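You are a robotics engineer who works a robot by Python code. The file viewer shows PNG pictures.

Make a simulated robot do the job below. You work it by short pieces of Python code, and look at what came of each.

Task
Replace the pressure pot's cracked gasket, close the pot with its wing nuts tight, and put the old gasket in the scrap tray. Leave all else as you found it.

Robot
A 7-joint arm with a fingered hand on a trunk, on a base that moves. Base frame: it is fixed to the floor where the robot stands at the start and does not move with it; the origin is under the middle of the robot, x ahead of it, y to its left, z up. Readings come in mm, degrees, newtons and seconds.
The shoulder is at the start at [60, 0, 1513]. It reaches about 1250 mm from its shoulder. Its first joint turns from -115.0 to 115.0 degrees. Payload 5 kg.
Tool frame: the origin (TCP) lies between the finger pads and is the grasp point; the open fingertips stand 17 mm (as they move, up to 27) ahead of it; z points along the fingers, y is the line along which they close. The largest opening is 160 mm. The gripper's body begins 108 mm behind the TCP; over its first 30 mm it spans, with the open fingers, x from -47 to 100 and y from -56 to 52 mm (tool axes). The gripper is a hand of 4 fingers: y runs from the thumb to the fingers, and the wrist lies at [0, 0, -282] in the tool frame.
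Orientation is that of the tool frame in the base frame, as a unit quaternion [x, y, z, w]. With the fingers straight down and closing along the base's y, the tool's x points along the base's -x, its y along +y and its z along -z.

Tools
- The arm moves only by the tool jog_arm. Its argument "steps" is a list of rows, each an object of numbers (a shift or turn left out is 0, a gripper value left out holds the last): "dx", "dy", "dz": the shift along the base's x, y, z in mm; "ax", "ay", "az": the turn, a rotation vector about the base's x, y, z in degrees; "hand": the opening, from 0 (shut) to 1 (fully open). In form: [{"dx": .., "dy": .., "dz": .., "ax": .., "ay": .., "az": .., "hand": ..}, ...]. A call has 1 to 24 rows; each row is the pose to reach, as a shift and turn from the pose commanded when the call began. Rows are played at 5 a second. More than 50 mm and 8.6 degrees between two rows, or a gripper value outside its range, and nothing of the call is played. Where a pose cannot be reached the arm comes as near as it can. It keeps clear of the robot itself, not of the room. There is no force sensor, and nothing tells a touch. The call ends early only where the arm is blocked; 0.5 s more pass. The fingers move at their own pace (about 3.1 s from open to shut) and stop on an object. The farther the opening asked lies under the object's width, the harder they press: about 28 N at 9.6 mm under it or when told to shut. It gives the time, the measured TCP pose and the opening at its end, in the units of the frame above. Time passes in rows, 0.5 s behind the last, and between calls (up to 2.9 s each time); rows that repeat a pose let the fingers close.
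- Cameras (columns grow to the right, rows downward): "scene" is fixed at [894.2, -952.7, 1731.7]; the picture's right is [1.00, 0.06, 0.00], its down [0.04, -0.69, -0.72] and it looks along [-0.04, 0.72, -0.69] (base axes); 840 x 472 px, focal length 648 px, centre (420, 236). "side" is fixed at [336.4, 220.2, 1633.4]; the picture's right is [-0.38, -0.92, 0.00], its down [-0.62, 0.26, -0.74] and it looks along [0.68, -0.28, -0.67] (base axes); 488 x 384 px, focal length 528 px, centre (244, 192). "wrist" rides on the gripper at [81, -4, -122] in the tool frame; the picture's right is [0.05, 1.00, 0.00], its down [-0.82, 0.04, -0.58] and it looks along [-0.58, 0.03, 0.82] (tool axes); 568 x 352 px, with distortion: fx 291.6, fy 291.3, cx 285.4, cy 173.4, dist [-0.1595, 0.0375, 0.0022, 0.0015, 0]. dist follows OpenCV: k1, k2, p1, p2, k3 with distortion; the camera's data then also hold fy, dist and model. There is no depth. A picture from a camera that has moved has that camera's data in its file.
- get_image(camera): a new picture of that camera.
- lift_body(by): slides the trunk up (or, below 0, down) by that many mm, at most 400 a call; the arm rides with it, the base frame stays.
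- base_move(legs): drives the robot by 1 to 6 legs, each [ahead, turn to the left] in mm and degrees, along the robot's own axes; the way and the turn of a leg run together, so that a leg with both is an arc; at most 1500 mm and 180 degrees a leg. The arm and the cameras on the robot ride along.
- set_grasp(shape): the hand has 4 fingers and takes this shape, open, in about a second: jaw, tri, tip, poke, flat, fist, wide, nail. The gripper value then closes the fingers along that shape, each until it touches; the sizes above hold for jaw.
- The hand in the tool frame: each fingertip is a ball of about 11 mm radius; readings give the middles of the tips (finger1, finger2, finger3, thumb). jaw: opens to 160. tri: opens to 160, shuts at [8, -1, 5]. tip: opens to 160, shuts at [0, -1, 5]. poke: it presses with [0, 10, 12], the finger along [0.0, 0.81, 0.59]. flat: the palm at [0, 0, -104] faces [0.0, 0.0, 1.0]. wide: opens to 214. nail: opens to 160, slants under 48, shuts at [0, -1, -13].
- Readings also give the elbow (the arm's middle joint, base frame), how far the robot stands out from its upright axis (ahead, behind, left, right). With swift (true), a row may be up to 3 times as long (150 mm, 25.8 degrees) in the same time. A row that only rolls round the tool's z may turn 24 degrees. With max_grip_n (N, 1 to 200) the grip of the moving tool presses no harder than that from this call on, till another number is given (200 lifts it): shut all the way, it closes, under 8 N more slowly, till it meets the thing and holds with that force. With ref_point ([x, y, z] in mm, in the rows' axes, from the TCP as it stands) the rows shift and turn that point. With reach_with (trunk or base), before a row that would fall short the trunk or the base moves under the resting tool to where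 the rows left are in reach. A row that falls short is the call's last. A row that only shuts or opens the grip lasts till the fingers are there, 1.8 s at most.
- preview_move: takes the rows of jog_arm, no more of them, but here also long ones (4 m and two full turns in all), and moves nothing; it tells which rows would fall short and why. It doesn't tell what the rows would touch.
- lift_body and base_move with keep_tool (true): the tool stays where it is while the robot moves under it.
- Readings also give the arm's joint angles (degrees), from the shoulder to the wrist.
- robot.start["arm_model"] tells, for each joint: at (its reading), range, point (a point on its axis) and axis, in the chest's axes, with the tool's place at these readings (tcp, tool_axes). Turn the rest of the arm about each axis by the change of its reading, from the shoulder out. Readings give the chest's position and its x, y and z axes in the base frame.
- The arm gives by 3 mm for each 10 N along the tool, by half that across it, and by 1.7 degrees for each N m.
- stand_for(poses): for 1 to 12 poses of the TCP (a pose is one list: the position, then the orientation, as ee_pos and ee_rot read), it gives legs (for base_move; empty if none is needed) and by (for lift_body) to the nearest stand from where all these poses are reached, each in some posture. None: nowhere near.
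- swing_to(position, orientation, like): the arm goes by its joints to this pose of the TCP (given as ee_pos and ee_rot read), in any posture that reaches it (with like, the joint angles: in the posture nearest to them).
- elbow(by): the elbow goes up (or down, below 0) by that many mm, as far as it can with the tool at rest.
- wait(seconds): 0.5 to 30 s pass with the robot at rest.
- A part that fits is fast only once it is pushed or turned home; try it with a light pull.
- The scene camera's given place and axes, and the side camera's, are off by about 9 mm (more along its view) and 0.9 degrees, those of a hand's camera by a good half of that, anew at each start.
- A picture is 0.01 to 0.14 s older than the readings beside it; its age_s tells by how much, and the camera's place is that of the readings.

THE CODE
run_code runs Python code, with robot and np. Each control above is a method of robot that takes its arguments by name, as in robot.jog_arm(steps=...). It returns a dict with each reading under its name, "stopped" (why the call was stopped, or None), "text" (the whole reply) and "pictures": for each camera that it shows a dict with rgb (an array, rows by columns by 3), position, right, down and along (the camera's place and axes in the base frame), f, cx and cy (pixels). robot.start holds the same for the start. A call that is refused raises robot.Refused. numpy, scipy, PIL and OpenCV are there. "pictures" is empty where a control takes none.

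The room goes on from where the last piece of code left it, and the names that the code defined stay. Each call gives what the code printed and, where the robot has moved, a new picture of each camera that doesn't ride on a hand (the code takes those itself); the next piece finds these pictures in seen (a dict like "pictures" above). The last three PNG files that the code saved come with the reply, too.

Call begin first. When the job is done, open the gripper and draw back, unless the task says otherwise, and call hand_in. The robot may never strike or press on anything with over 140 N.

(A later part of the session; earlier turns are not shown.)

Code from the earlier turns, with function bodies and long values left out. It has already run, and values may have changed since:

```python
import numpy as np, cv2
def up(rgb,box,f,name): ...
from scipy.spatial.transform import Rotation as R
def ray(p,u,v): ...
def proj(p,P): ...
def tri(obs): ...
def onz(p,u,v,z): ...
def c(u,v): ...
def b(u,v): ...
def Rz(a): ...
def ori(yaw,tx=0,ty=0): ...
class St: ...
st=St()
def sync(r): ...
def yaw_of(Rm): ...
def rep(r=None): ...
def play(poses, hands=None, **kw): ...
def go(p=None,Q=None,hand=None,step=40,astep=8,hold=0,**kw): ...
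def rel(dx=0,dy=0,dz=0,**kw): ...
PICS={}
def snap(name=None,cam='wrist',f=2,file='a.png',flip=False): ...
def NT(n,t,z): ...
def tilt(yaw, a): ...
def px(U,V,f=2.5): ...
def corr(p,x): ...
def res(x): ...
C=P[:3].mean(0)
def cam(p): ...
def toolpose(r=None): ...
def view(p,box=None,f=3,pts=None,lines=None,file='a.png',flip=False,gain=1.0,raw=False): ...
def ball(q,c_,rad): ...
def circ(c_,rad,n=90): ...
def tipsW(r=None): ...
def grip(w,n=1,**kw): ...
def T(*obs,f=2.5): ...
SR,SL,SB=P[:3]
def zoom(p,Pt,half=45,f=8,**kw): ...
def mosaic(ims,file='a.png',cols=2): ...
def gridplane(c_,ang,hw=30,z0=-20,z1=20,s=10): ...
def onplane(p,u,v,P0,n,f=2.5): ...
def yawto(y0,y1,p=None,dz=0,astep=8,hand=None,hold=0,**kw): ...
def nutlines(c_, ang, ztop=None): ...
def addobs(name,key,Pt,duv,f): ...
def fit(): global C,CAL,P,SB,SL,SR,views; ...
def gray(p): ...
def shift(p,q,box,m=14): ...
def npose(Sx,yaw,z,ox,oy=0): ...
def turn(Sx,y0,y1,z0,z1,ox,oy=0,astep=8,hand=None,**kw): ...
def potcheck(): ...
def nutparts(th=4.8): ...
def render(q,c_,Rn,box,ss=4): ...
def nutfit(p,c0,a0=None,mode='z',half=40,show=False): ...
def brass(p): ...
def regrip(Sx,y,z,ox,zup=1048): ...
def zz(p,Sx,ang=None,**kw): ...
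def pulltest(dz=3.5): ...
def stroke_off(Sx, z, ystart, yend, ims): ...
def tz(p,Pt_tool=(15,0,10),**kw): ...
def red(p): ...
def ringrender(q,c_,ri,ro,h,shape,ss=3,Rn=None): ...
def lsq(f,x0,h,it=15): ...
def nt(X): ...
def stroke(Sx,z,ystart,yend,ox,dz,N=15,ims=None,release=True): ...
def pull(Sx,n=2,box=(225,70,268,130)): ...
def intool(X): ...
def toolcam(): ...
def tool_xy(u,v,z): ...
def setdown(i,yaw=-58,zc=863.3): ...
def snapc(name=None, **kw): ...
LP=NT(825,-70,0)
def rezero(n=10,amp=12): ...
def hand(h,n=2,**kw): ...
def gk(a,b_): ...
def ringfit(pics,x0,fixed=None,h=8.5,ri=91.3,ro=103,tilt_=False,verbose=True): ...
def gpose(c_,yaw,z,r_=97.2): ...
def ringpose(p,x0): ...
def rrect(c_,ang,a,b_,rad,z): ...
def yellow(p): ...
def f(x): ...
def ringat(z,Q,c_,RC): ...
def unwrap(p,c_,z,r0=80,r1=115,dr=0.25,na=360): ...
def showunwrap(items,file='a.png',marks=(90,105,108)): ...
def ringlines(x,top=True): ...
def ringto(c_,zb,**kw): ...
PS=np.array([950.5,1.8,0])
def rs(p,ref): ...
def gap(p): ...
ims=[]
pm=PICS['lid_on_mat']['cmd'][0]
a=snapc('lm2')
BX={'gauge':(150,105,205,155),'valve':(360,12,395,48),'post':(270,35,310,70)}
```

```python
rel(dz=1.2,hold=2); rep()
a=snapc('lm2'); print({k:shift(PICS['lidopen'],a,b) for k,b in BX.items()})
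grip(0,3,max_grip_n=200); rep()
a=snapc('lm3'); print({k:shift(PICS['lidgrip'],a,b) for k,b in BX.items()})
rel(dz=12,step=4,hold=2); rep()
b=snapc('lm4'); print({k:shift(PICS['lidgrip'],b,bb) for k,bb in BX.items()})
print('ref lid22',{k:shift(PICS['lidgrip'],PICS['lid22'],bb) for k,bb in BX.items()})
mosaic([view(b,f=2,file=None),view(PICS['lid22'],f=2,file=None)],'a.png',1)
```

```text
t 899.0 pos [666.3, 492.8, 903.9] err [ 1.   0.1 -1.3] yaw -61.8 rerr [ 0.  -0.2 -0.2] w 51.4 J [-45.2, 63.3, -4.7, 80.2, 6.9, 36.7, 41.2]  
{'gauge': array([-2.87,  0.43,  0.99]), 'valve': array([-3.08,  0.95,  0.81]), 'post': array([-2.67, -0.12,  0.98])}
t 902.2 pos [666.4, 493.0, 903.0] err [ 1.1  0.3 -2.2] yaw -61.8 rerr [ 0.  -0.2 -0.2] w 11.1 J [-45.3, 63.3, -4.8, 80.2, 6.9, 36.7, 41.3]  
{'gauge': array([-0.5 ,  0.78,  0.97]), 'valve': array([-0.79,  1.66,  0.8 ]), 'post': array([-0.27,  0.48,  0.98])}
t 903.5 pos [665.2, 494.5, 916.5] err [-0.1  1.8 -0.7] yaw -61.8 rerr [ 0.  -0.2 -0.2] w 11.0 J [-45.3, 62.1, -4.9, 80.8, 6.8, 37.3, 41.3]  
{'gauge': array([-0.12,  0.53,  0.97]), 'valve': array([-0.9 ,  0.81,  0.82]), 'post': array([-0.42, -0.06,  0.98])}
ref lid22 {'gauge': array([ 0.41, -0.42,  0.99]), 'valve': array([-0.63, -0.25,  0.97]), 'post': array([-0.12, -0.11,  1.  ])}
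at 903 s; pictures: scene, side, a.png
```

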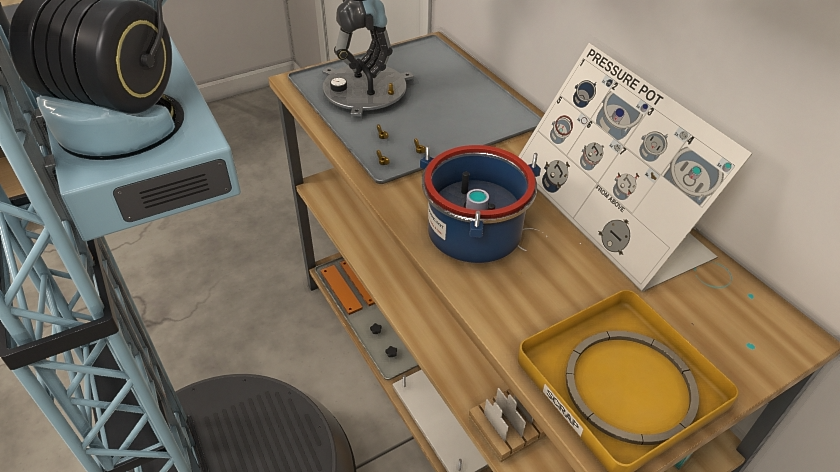

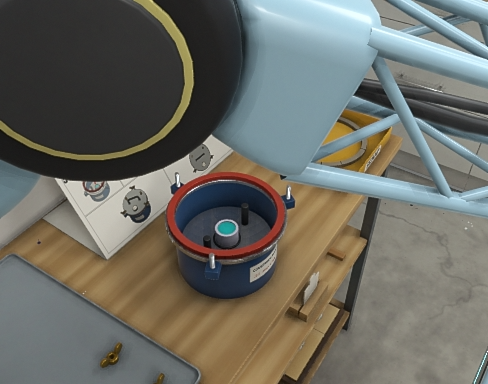

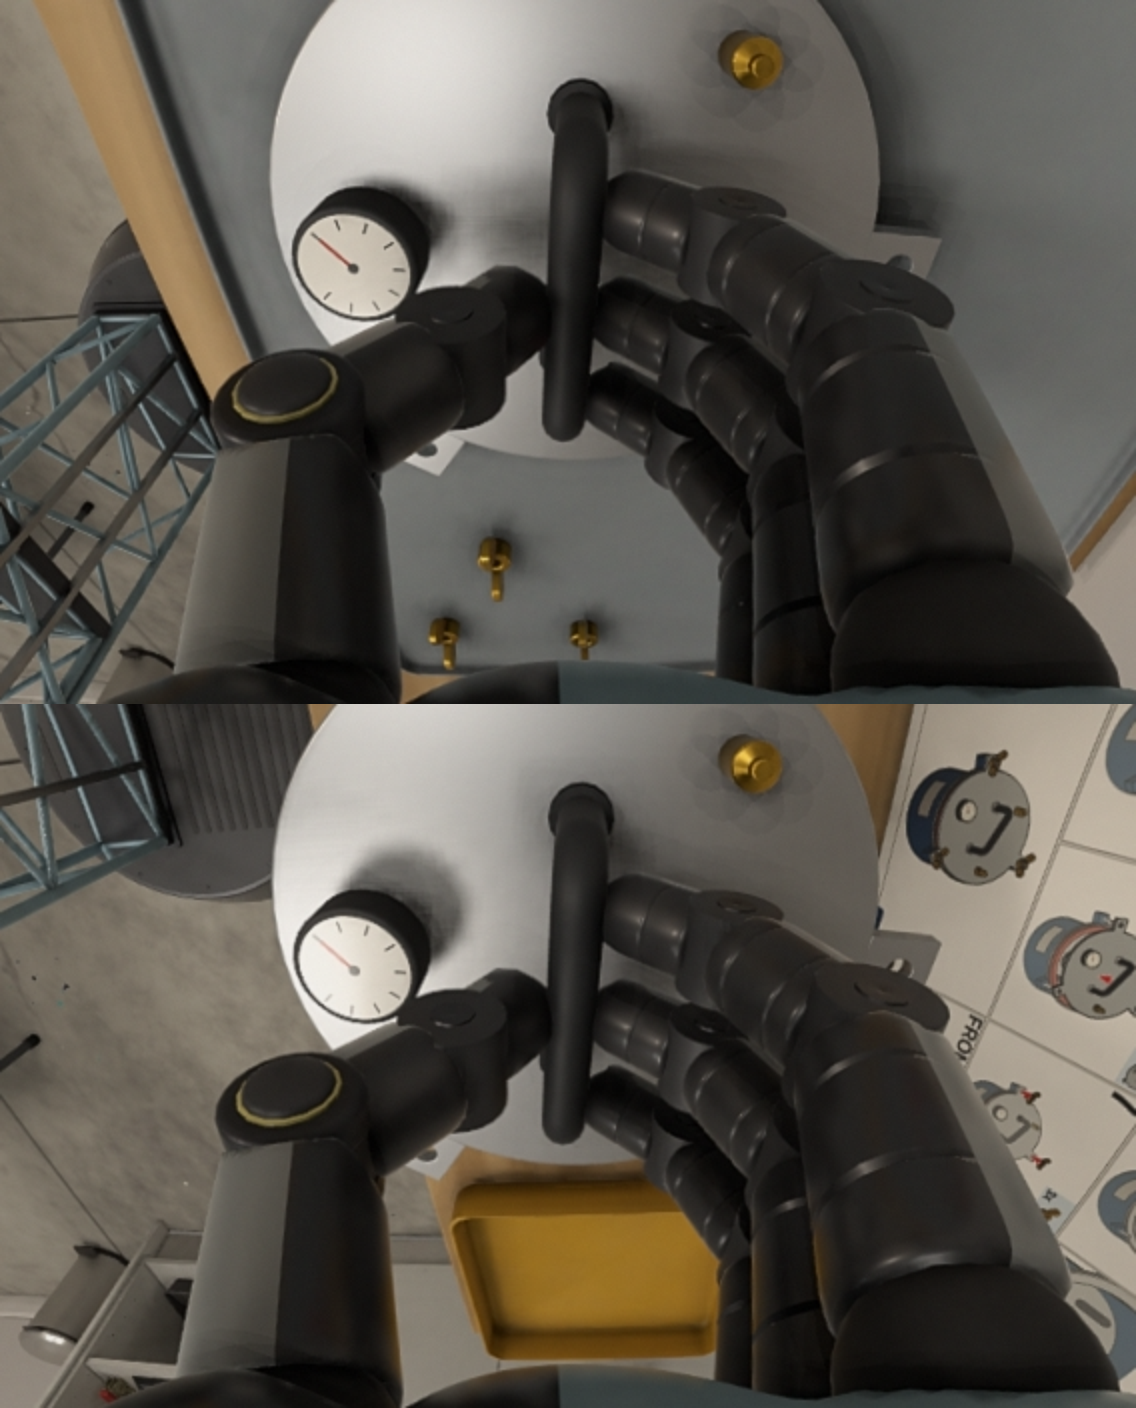

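```python
go([st.p[0],st.p[1],1126.5],step=25)
go([C[0],C[1],1126.5],step=30,hold=2); rep()
a=snapc('lb92'); print({k:shift(PICS['lidgrip'],a,bb) for k,bb in BX.items()})
go([C[0],C[1],1063],step=12,hold=2); rep()
b=snapc('lb28'); print({k:shift(PICS['lidgrip'],b,bb) for k,bb in BX.items()})
mosaic([view(a,f=2,file=None),view(PICS['lid92'],f=2,file=None)],'a.png',1)
mosaic([view(b,f=2,file=None),view(PICS['lid22'],f=2,file=None)],'b.png',1)
```

```text
t 911.4 pos [949.6, -2.5, 1125.5] err [-1.  -3.6 -1. ] yaw -61.8 rerr [ 0.  -0.2 -0.2] w 10.9 J [-1.2, 27.2, -7.6, 119.4, 6.2, 33.6, -7.1]  
{'gauge': array([ 1.05, -0.41,  0.98]), 'valve': array([ 0.63, -0.05,  0.97]), 'post': array([ 0.47, -0.09,  1.  ])}
t 913.1 pos [950.5, 0.8, 1063.2] err [-0.1 -0.3  0.2] yaw -61.8 rerr [ 0.  -0.2 -0.2] w 10.9 J [-0.2, 33.3, -6.2, 120.0, 7.4, 26.9, -7.9]  
{'gauge': array([ 1.48, -0.75,  0.97]), 'valve': array([0.98, 0.  , 0.98]), 'post': array([ 0.81, -0.1 ,  1.  ])}
at 913 s; pictures: scene, side, a.png, b.png
```

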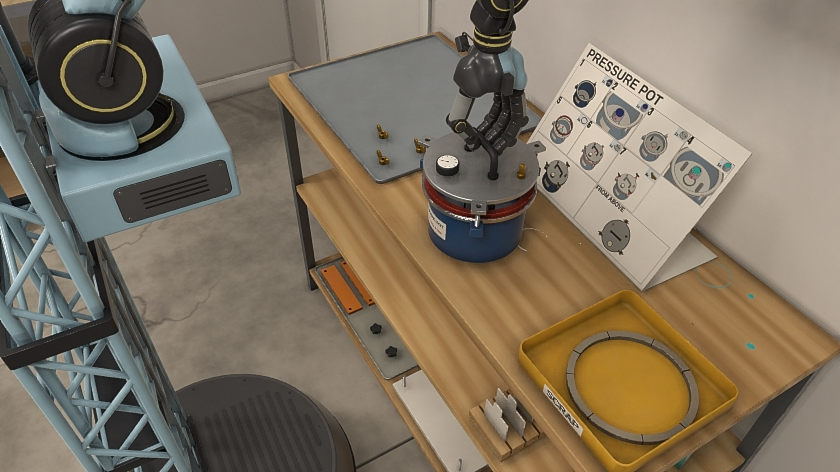

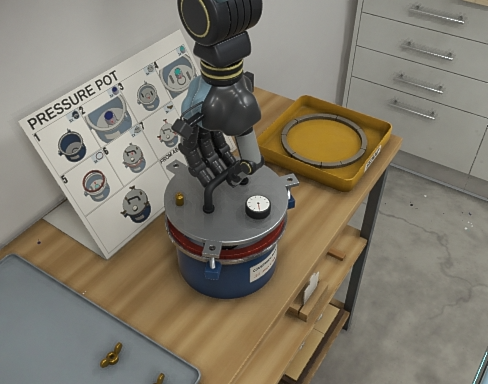

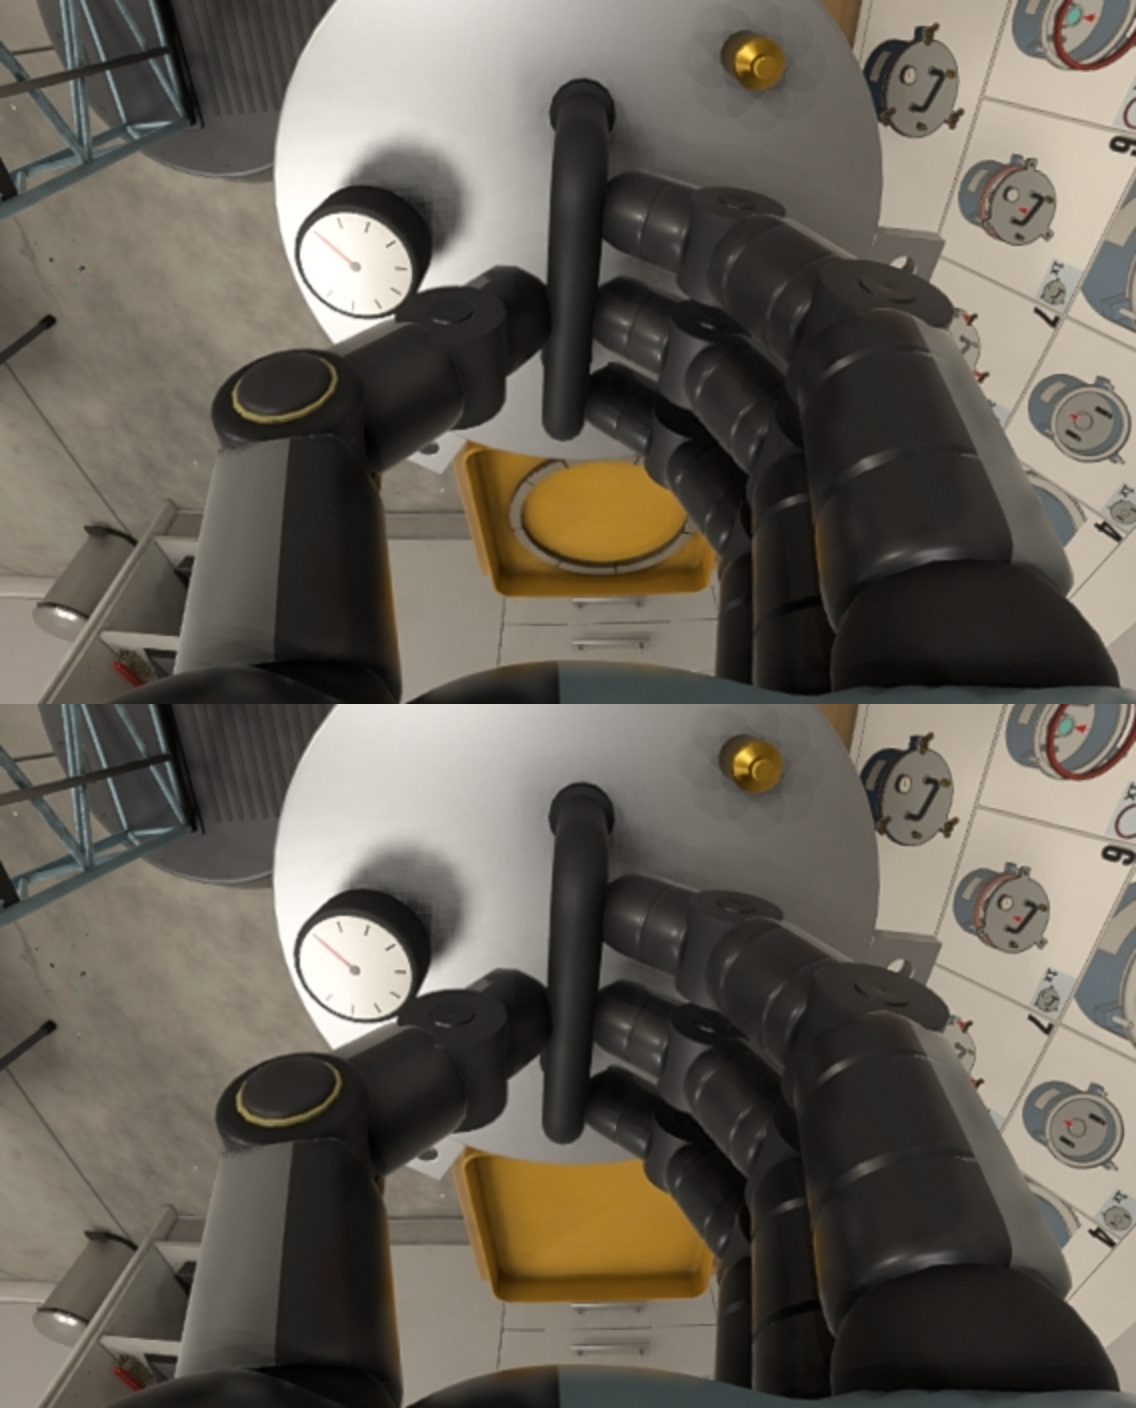

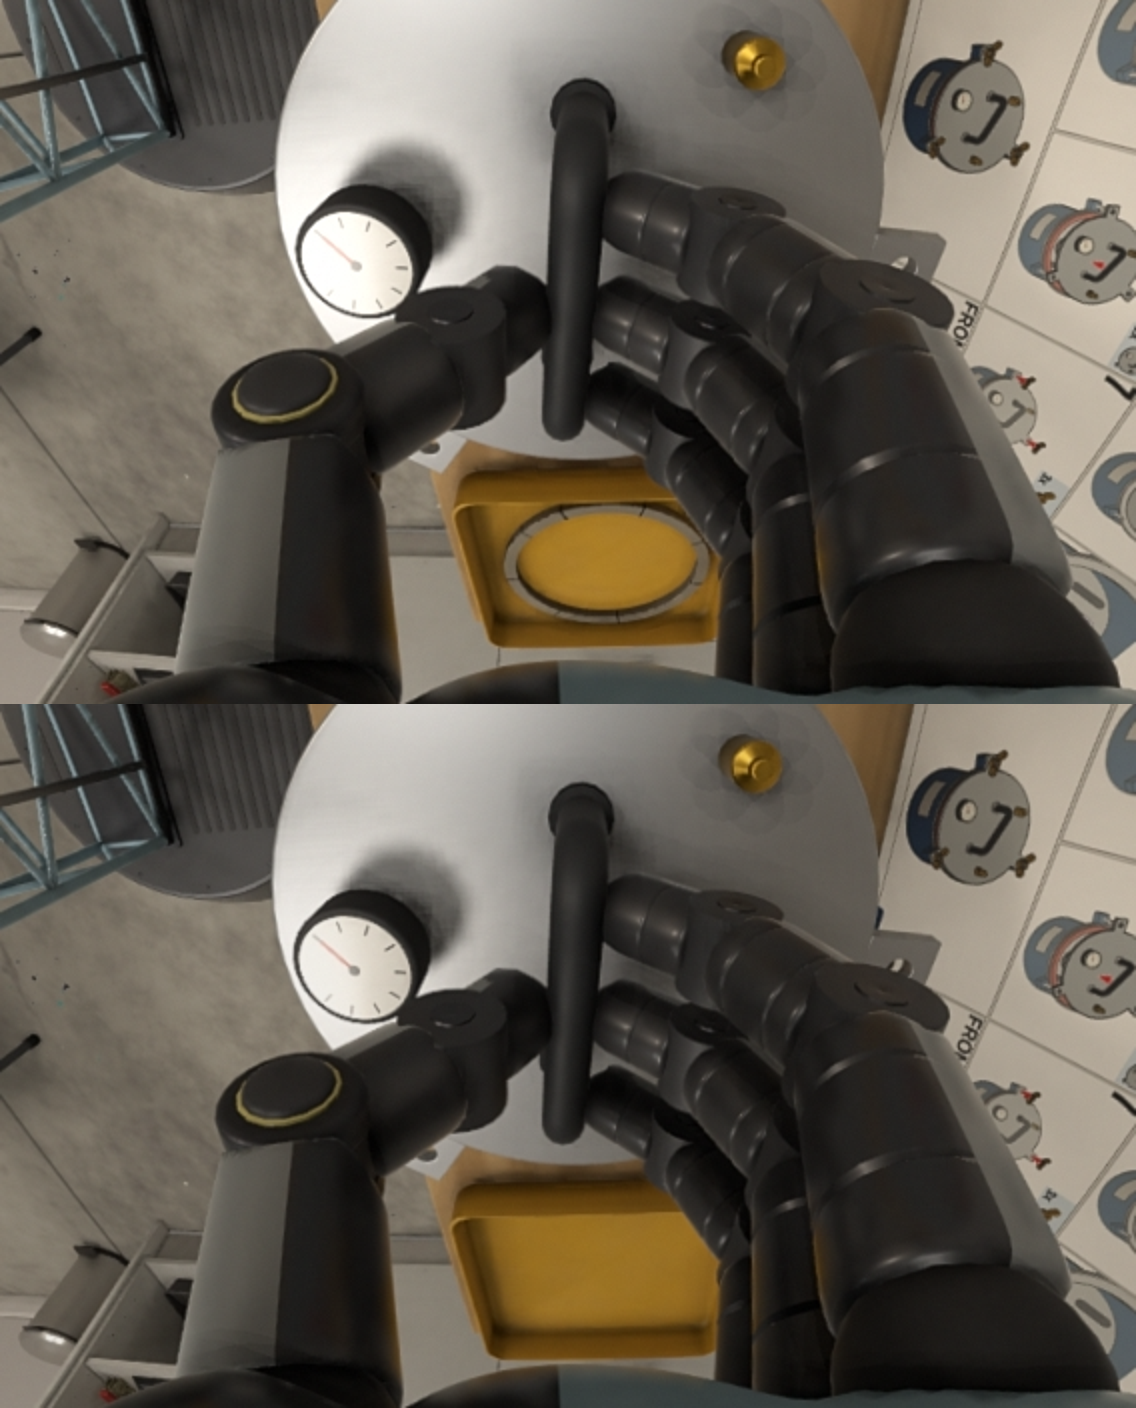

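```python
go([C[0],C[1],1057],step=4,hold=1); rep()
b=snapc('lb22'); s1=snap('lb22s','scene',file=None); s2=snap('lb22d','side',file=None)
print({k:shift(PICS['lid22'],b,bb) for k,bb in BX.items()})
print('board',shift(PICS['lid22'],b,(452,25,520,92)),'tray',shift(PICS['lid22'],b,(225,245,250,325)))
ims=[]
for S_ in (SR,SL,SB):
    for cur,ref in ((s1,PICS['lid22_scene']),(s2,PICS['lid22_side'])):
        u,v=proj(cur,S_+[0,0,5])[0].round().astype(int)
        bx=(u-20,v-20,u+20,v+20)
        ims+= [view(cur,bx,f=7,file=None),view(ref,bx,f=7,file=None)]
mosaic(ims,'a.png',4)
print('scene gauge',shift(PICS['lid22_scene'],s1,(434,154,462,182),m=6),'side gauge',shift(PICS['lid22_side'],s2,(243,196,274,224),m=6))
mosaic([view(b,(420,105,480,165),f=8,file=None),view(PICS['lid22'],(420,105,480,165),f=8,file=None),view(b,(185,200,245,260),f=8,file=None),view(PICS['lid22'],(185,200,245,260),f=8,file=None)],'b.png',2)
```

```text
t 913.8 pos [950.6, 0.4, 1054.8] err [ 0.  -0.7 -2.2] yaw -61.8 rerr [ 0.  -0.2 -0.2] w 10.9 J [0.0, 34.1, -6.0, 119.9, 7.5, 26.3, -8.0]  
{'gauge': array([ 1.22, -0.71,  0.98]), 'valve': array([1.86, 1.11, 0.99]), 'post': array([1.32, 0.42, 1.  ])}
board [ 1.33 -2.5   1.  ] tray [ 0.66 -1.72  0.99]
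scene gauge [0.13 0.95 0.99] side gauge [ 1.32 -0.48  0.99]
at 914 s; pictures: scene, side, a.png, b.png
```

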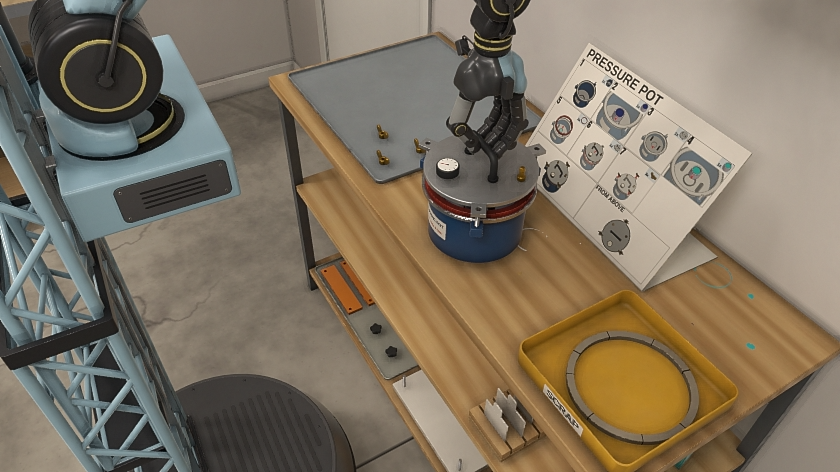

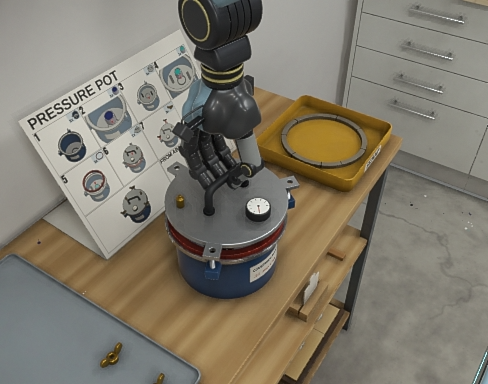

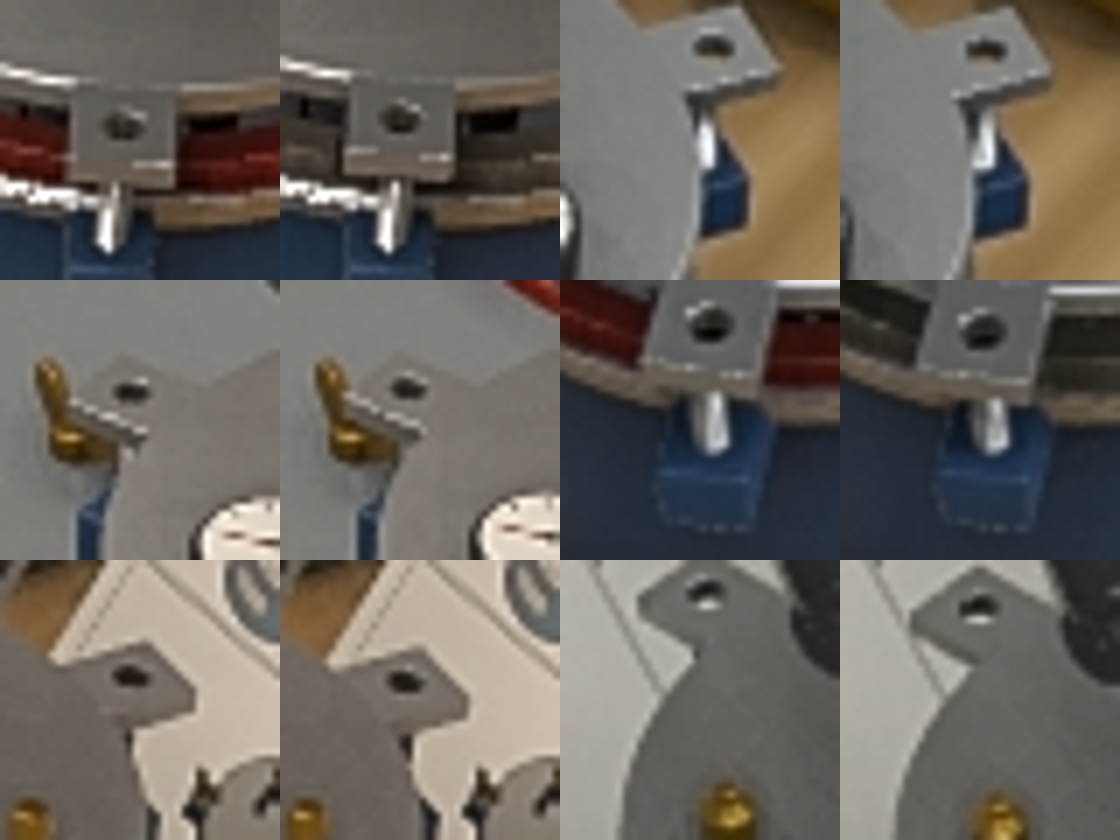

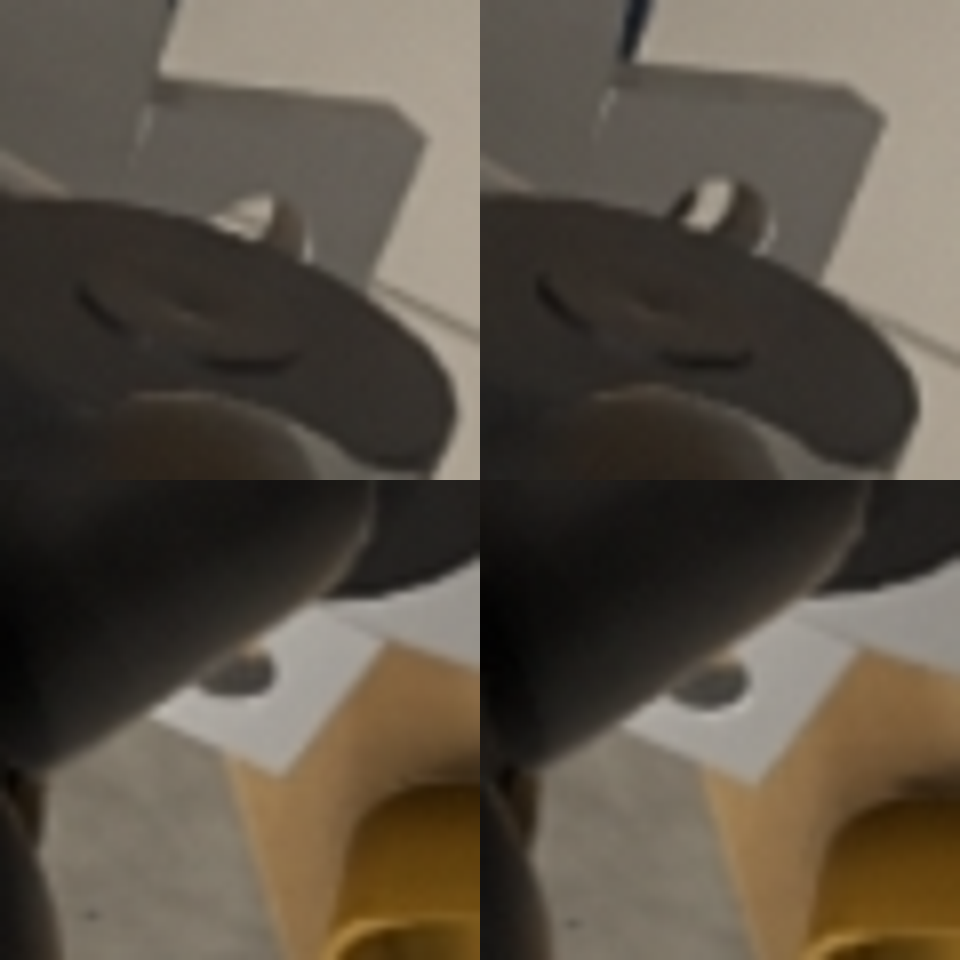

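```python
def lugoff(s1,s2,r1,r2,dz=0):
    out=[]
    HP={'R':((0,0),(0,0)),}
    for nm,S_,h in (('R',SR,((120,125),(145,48))),('L',SL,((128,110),(143,50))),('B',SB,((125,120),(140,48)))):
        A=[];b=[];sh=[]
        for cur,ref,hh in ((s1,r1,h[0]),(s2,r2,h[1])):
            u,v=proj(cur,S_+[0,0,5])[0].round().astype(int)
            cu,cv_=int(round(u-20+hh[0]/7)),int(round(v-20+hh[1]/7))
            s=shift(ref,cur,(cu-5,cv_-4,cu+6,cv_+5),m=5); sh.append(s)
            P=S_+[0,0,12]; J=np.array([proj(cur,P+e)[0]-proj(cur,P)[0] for e in np.eye(3)]).T
            A.append(J);b.append(s[:2])
        x,res,_,_=np.linalg.lstsq(np.vstack(A),np.hstack(b),rcond=None)
        print(nm,sh,'->',x.round(2),res.round(2)); out.append(x)
    return np.array(out)
o=lugoff(s1,s2,PICS['lid22_scene'],PICS['lid22_side'])
print(o.mean(0))
print('pot scene',shift(PICS['lid22_scene'],s1,(428,212,450,242),m=5),shift(PICS['lid22_scene'],s1,(466,222,488,240),m=5),'side',shift(PICS['lid22_side'],s2,(248,262,280,285),m=5),shift(PICS['lid22_side'],s2,(202,264,224,282),m=5))
```

```text
R [array([0.25, 0.98, 0.92]), array([ 0.98, -0.42,  0.95])] -> [ 0.46 -2.21 -0.21] [0.]
L [array([0.49, 0.46, 0.88]), array([ 1.04, -0.99,  0.99])] -> [ 0.99 -2.06  0.4 ] [0.]
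B [array([ 1.01, -0.83,  0.98]), array([ 1.22, -2.15,  0.95])] -> [ 1.03 -2.79  3.73] [0.05]
[ 0.82682497 -2.35506808  1.30662645]
pot scene [0.   0.01 1.  ] [-0.    0.02  1.  ] side [0.01 0.01 1.  ] [-0.02 -0.03  0.99]
at 914 s; pictures: none, as the robot has not moved
```

```python
s0=robot.start['pictures']
print('orig->grip scene gauge',shift(s0['scene'],PICS['lidgrip_scene'],(434,164,462,192),m=5),'valve',shift(s0['scene'],PICS['lidgrip_scene'],(512,172,530,194),m=5))
print('orig->grip side gauge',shift(s0['side'],PICS['lidgrip_side'],(243,206,274,234),m=5),'valve',shift(s0['side'],PICS['lidgrip_side'],(172,202,190,222),m=5))
P=np.array([C[0],C[1],985]); 
for cur in (s1,s2): print(np.array([proj(cur,P+e)[0]-proj(cur,P)[0] for e in np.eye(3)]).round(2).tolist())
htv=np.array([np.cos(np.radians(118.4)),np.sin(np.radians(118.4)),0]); hnv=np.array([np.cos(np.radians(28.4)),np.sin(np.radians(28.4)),0])
go(st.p+[0.3,3.0,0.5],R.from_rotvec(1.2*htv,degrees=True)*st.R,hold=1); rep()
s1=snap('lb22s','scene',file=None); s2=snap('lb22d','side',file=None)
o=lugoff(s1,s2,PICS['lid22_scene'],PICS['lid22_side']); print(o.mean(0))
def lugview(s1,s2,r1,r2,file='a.png'):
    ims=[]
    for S_ in (SR,SL,SB):
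        for cur,ref in ((s1,r1),(s2,r2)):
            u,v=proj(cur,S_+[0,0,5])[0].round().astype(int)
            bx=(u-20,v-20,u+20,v+20)
            ims+= [view(cur,bx,f=7,file=None),view(ref,bx,f=7,file=None)]
    mosaic(ims,file,4)
lugview(s1,s2,PICS['lid22_scene'],PICS['lid22_side'])
```

```text
orig->grip scene gauge [ 0.21 -0.04  0.99] valve [ 0.36 -0.08  0.92]
orig->grip side gauge [-0.22 -0.06  0.99] valve [-0.22  0.11  0.94]
[[0.54, 0.02], [-0.0, -0.33], [0.04, -0.43]]
[[-0.21, -0.37], [-0.54, 0.16], [-0.01, -0.41]]
t 914.6 pos [949.7, 3.3, 1057.3] err [-1.2 -0.8 -0.2] yaw -61.8 rerr [ 0.  -0.2 -0.2] w 10.9 J [-0.5, 34.5, -6.3, 118.8, 7.3, 28.0, -7.5]  
R [array([-0.18, -1.02,  0.88]), array([-0.77,  0.18,  0.95])] -> [-0.4   1.82  0.63] [0.]
L [array([ 0.51, -1.06,  0.93]), array([-1.25, -0.18,  0.94])] -> [0.62 1.94 0.87] [0.04]
B [array([ 0.51, -1.22,  0.97]), array([-0.76, -0.62,  0.89])] -> [0.64 1.26 1.69] [0.04]
[0.28701636 1.67334621 1.0603457 ]
at 915 s; pictures: scene, side, a.png
```

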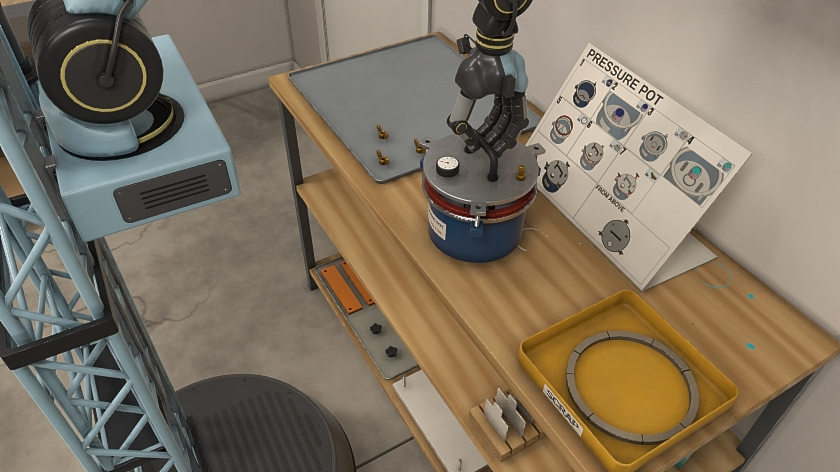

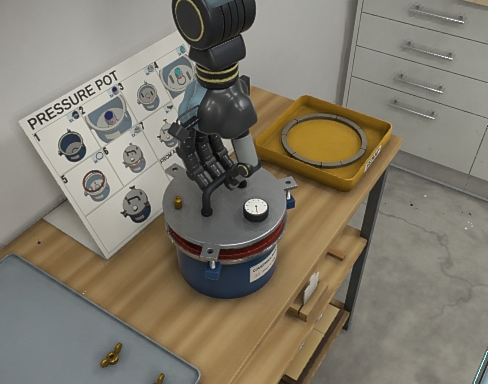

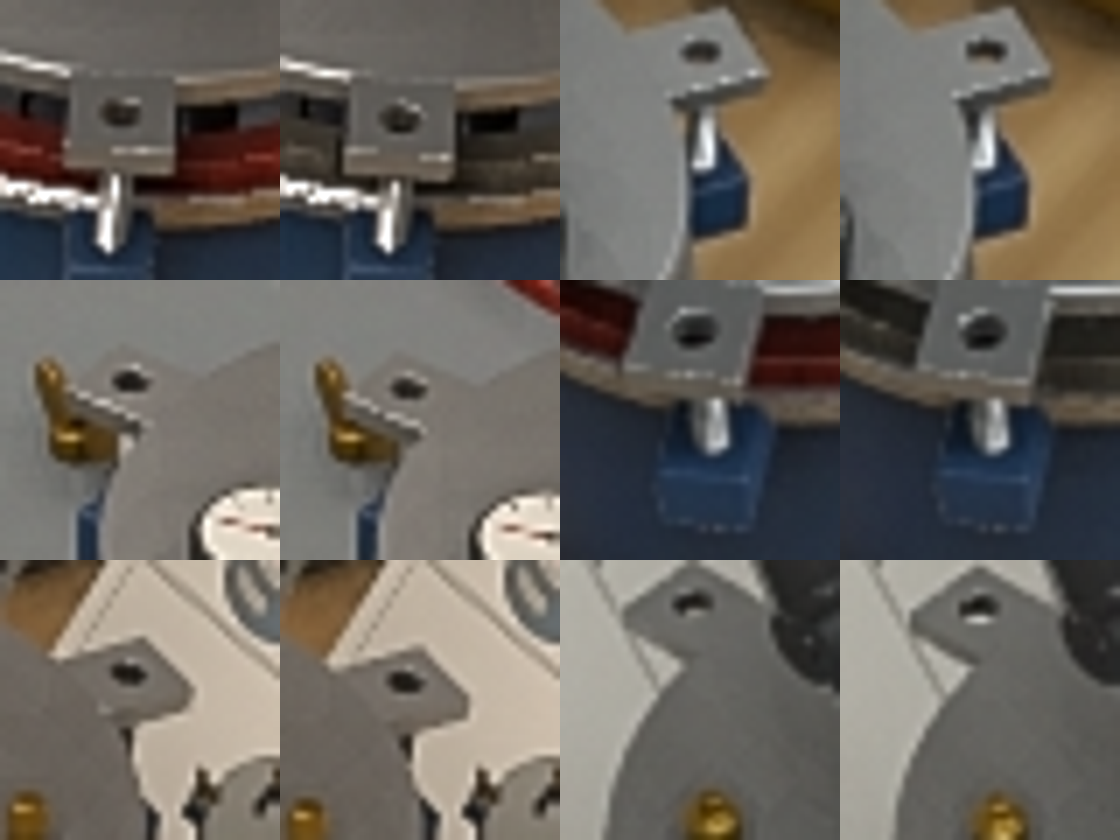

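```python
HH={'R':((120,125),(145,48)),'L':((128,110),(143,50)),'B':((125,120),(140,48))}
def lugs(dz=0,pr=False):
    s1=snap('lbs','scene',file=None); s2=snap('lbd','side',file=None); out=[];q=[]
    for nm,S_ in (('R',SR),('L',SL),('B',SB)):
        A=[];b=[]
        for cur,ref,hh in ((s1,PICS['lid22_scene'],HH[nm][0]),(s2,PICS['lid22_side'],HH[nm][1])):
            u,v=proj(cur,S_+[0,0,5])[0].round().astype(int)
            cu,cv_=int(round(u-20+hh[0]/7)),int(round(v-20+hh[1]/7))
            P=S_+[0,0,12+dz/2]; J=np.array([proj(cur,P+e)[0]-proj(cur,P)[0] for e in np.eye(3)]).T
            e=np.round(J[:,2]*dz).astype(int)
            c2=dict(cur); c2['rgb']=np.roll(cur['rgb'],(-e[1],-e[0]),(0,1))
            s=shift(ref,c2,(cu-5,cv_-4,cu+6,cv_+5),m=4); A.append(J);b.append(s[:2]+e); q.append(s[2])
        out.append(np.linalg.lstsq(np.vstack(A),np.hstack(b),rcond=None)[0])
    o=np.array(out); r=np.array([SR,SL,SB])[:,:2]-C[:2]
    th=np.degrees(np.sum(r[:,0]*o[:,1]-r[:,1]*o[:,0])/np.sum(r*r))
    print('z %.1f'%st.p[2],'mean',o.mean(0).round(2),'th %.2f'%th,'zs',o[:,2].round(1),'q %.2f'%min(q),'err',(np.array(st.r['ee_pos'])-st.p).round(1))
    return o,th,s1,s2
go(st.p+[-0.5,-1.6,-1],Rz(0.25)*st.R,hold=1)
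for it in range(3):
    o,th,s1,s2=lugs()
    e=o.mean(0)[:2]-[-0.2,-0.1]
    if np.hypot(*e)<0.5 and abs(th)<0.2: break
    go(st.p+[-0.8*e[0],-0.8*e[1],0],Rz(-0.8*th)*st.R,hold=1)
z0=st.p[2]; zo=o[:,2].mean()
for k in range(1,4):
    rel(dz=-2,hold=1); o,th,s1,s2=lugs(zo-2*k)
lugview(s1,s2,PICS['lid22_scene'],PICS['lid22_side'])
```

```text
z 1056.5 mean [-0.7 -0.4  0.2] th 0.27 zs [ 0.4  1.1 -0.9] q 0.81 err [ 0.  -2.1 -0.3]
z 1056.5 mean [ 0.11 -0.18  0.29] th 0.29 zs [-0.   0.9 -0. ] q 0.89 err [ 0.7  0.1 -0.2]
z 1056.5 mean [-0.57  0.52  0.1 ] th -0.25 zs [-0.5  1.1 -0.2] q 0.87 err [ 0.5  0.4 -0.8]
z 1054.5 mean [ 0.43 -0.64 -1.04] th -0.17 zs [-1.9 -0.3 -1. ] q 0.89 err [ 0.7 -1.8 -0.2]
z 1052.5 mean [ 0.59  0.06 -3.44] th -0.10 zs [-4.2 -2.6 -3.6] q 0.75 err [-0.3 -0.3 -1.1]
z 1050.5 mean [ 1.04 -0.37 -5.57] th -0.13 zs [-5.9 -4.7 -6.2] q 0.77 err [ 1.9 -0.6 -0.4]
at 918 s; pictures: scene, side, a.png
```

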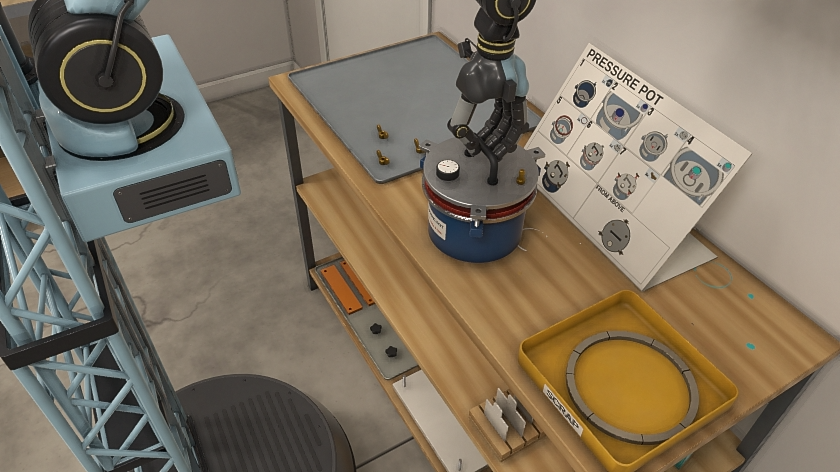

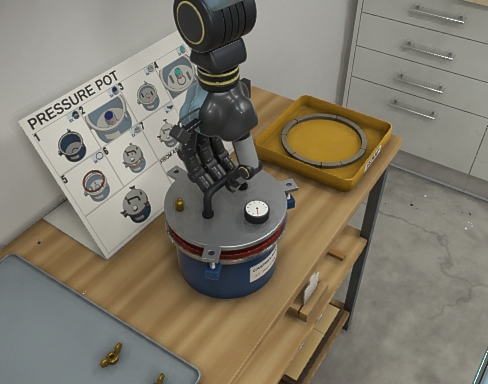

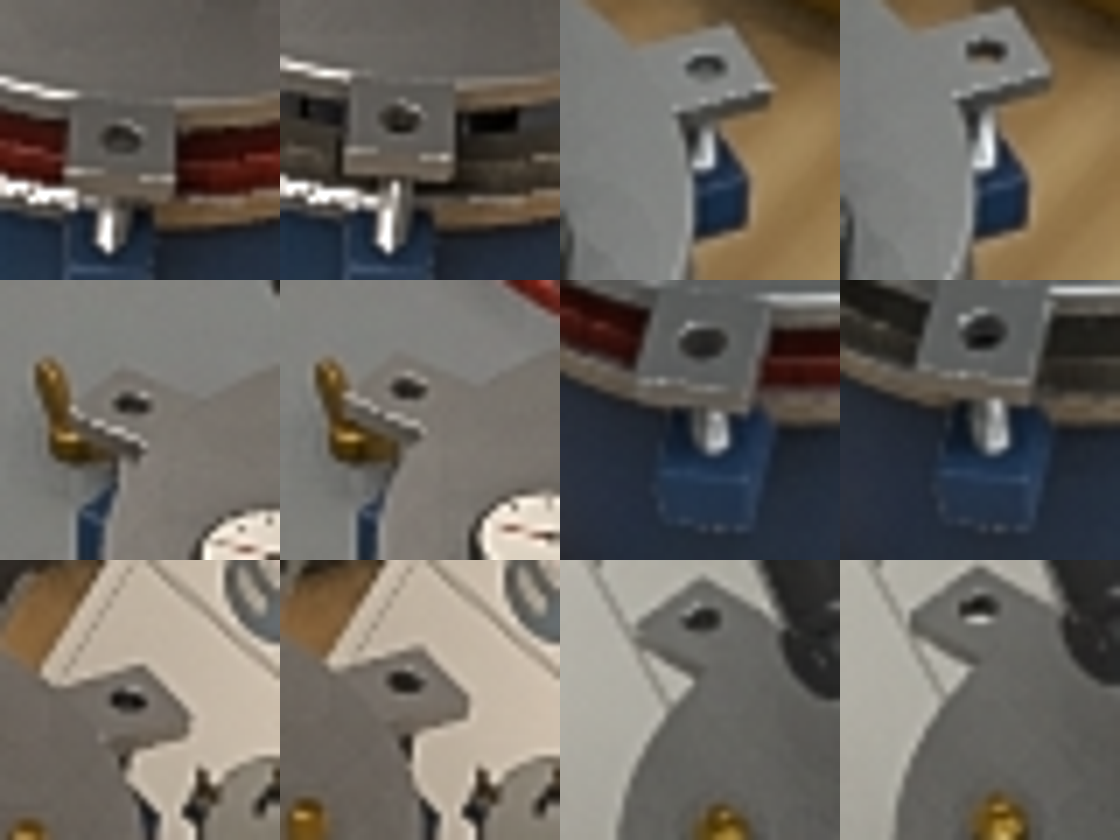

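```python
def gz():
    s1=snap('lbs','scene',file=None); s2=snap('lbd','side',file=None)
    return s1,s2
ref=snapc('lbw')
rel(dx=-0.6,dy=0.2,dz=-2.5,hold=1)
for k in range(4):
    w=snap(file=None); e=np.array(st.r['ee_pos'])-st.p
    sh={kk:shift(ref,w,bb)[:2] for kk,bb in BX.items()}
    print(st.p[2],e.round(1),sh)
    if e[2]>3 or max(np.abs(v).max() for v in sh.values())>3.5: break
    if k<3: rel(dz=-2.5,hold=1)
s1,s2=gz(); lugview(s1,s2,PICS['lidgrip_scene'],PICS['lidgrip_side'])
```

```text
1048.0 [-0.4 -0.1 -0.3] {'gauge': array([-0.4 ,  0.16]), 'valve': array([-0.38, -0.04]), 'post': array([-0.33, -0.06])}
1045.5 [ 0.7 -0.1  0.3] {'gauge': array([ 0.09, -0.15]), 'valve': array([0.1 , 0.03]), 'post': array([ 0.07, -0.06])}
1043.0 [ 0.1 -0.8 -1.2] {'gauge': array([ 0.05, -0.01]), 'valve': array([-0.04,  0.07]), 'post': array([0.  , 0.07])}
1040.5 [ 2.5 -2.1  0. ] {'gauge': array([-0.21,  0.08]), 'valve': array([-0.19,  0.01]), 'post': array([-0.15, -0.01])}
at 921 s; pictures: scene, side, a.png
```

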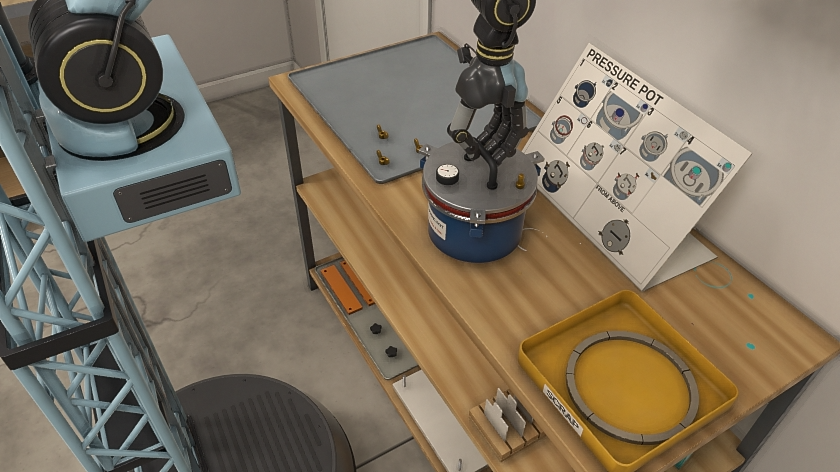

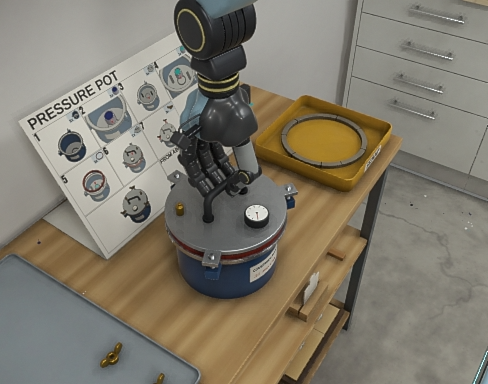

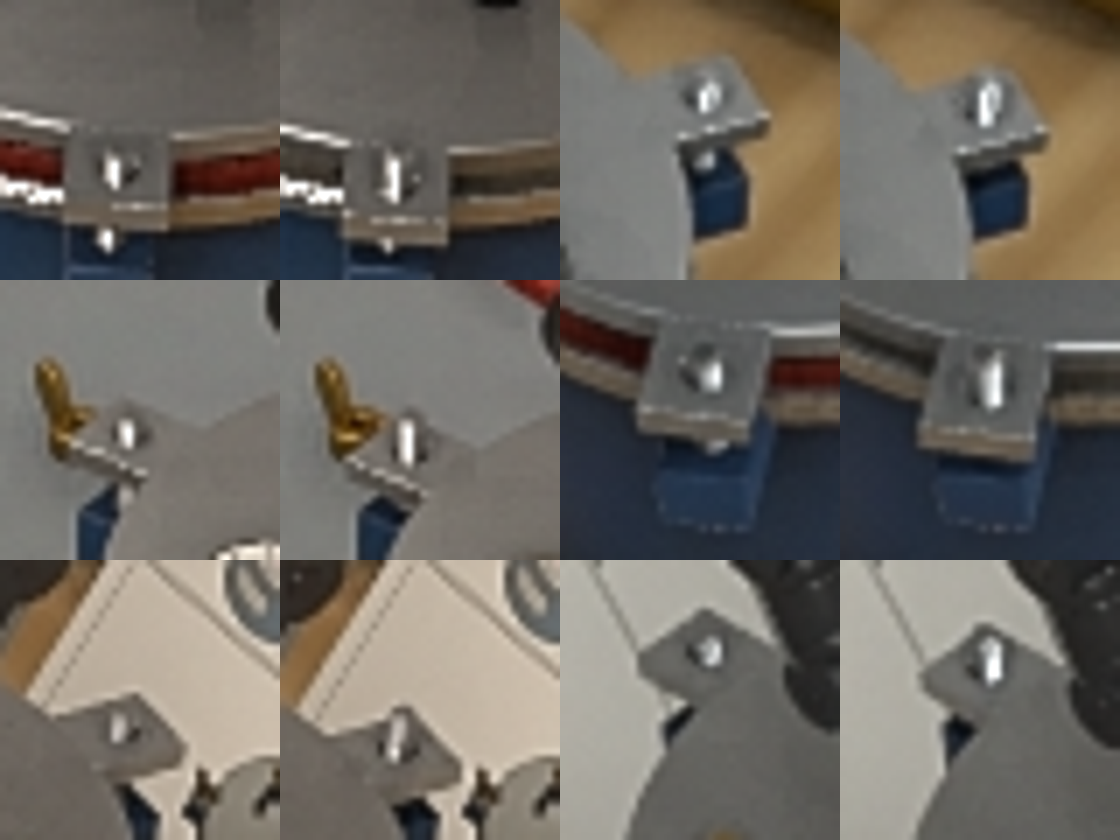

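```python
def lidoff():
    s1,s2=gz(); A=[];b=[]
    for cur,ref,bx in ((s1,PICS['lidgrip_scene'],(434,164,462,192)),(s2,PICS['lidgrip_side'],(243,206,274,234)),(s1,PICS['lidgrip_scene'],(512,172,530,194)),(s2,PICS['lidgrip_side'],(172,202,190,222))):
        P=np.array([C[0],C[1],995]); J=np.array([proj(cur,P+e)[0]-proj(cur,P)[0] for e in np.eye(3)]).T
        A.append(J); b.append(shift(ref,cur,bx,m=6)[:2])
    g=np.linalg.lstsq(np.vstack(A[:2]),np.hstack(b[:2]),rcond=None)[0]; v=np.linalg.lstsq(np.vstack(A[2:]),np.hstack(b[2:]),rcond=None)[0]
    print('z %.1f'%st.p[2],'gauge',g.round(2),'valve',v.round(2),'err',(np.array(st.r['ee_pos'])-st.p).round(1)); return g,v,s1,s2
g,v,s1,s2=lidoff()
for k in range(4):
    e=(g+v)[:2]/2-[-0.4,-0.2]
    rel(dx=-0.5*e[0],dy=-0.5*e[1],dz=-1.7,hold=1); g0,v0=g,v; g,v,s1,s2=lidoff()
lugview(s1,s2,PICS['lidgrip_scene'],PICS['lidgrip_side'])
```

```text
z 1040.5 gauge [-0.19 -0.04  5.6 ] valve [0.67 0.34 5.42] err [ 2.5 -2.1  0. ]
z 1038.8 gauge [-1.28  0.27  3.7 ] valve [-0.84  0.69  4.19] err [ 0.5  0.2 -0.7]
z 1037.1 gauge [-1.48 -0.71  1.97] valve [-0.93 -0.44  1.86] err [ 1.  -0.8 -1.6]
z 1035.4 gauge [-0.7  -0.19  0.56] valve [-0.48 -0.11  0.5 ] err [ 1.4 -0.4 -0.9]
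z 1033.7 gauge [-0.43 -0.04  0.01] valve [-0.5   0.19 -0.09] err [ 0.3 -0.2 -0.3]
at 923 s; pictures: scene, side, a.png
```

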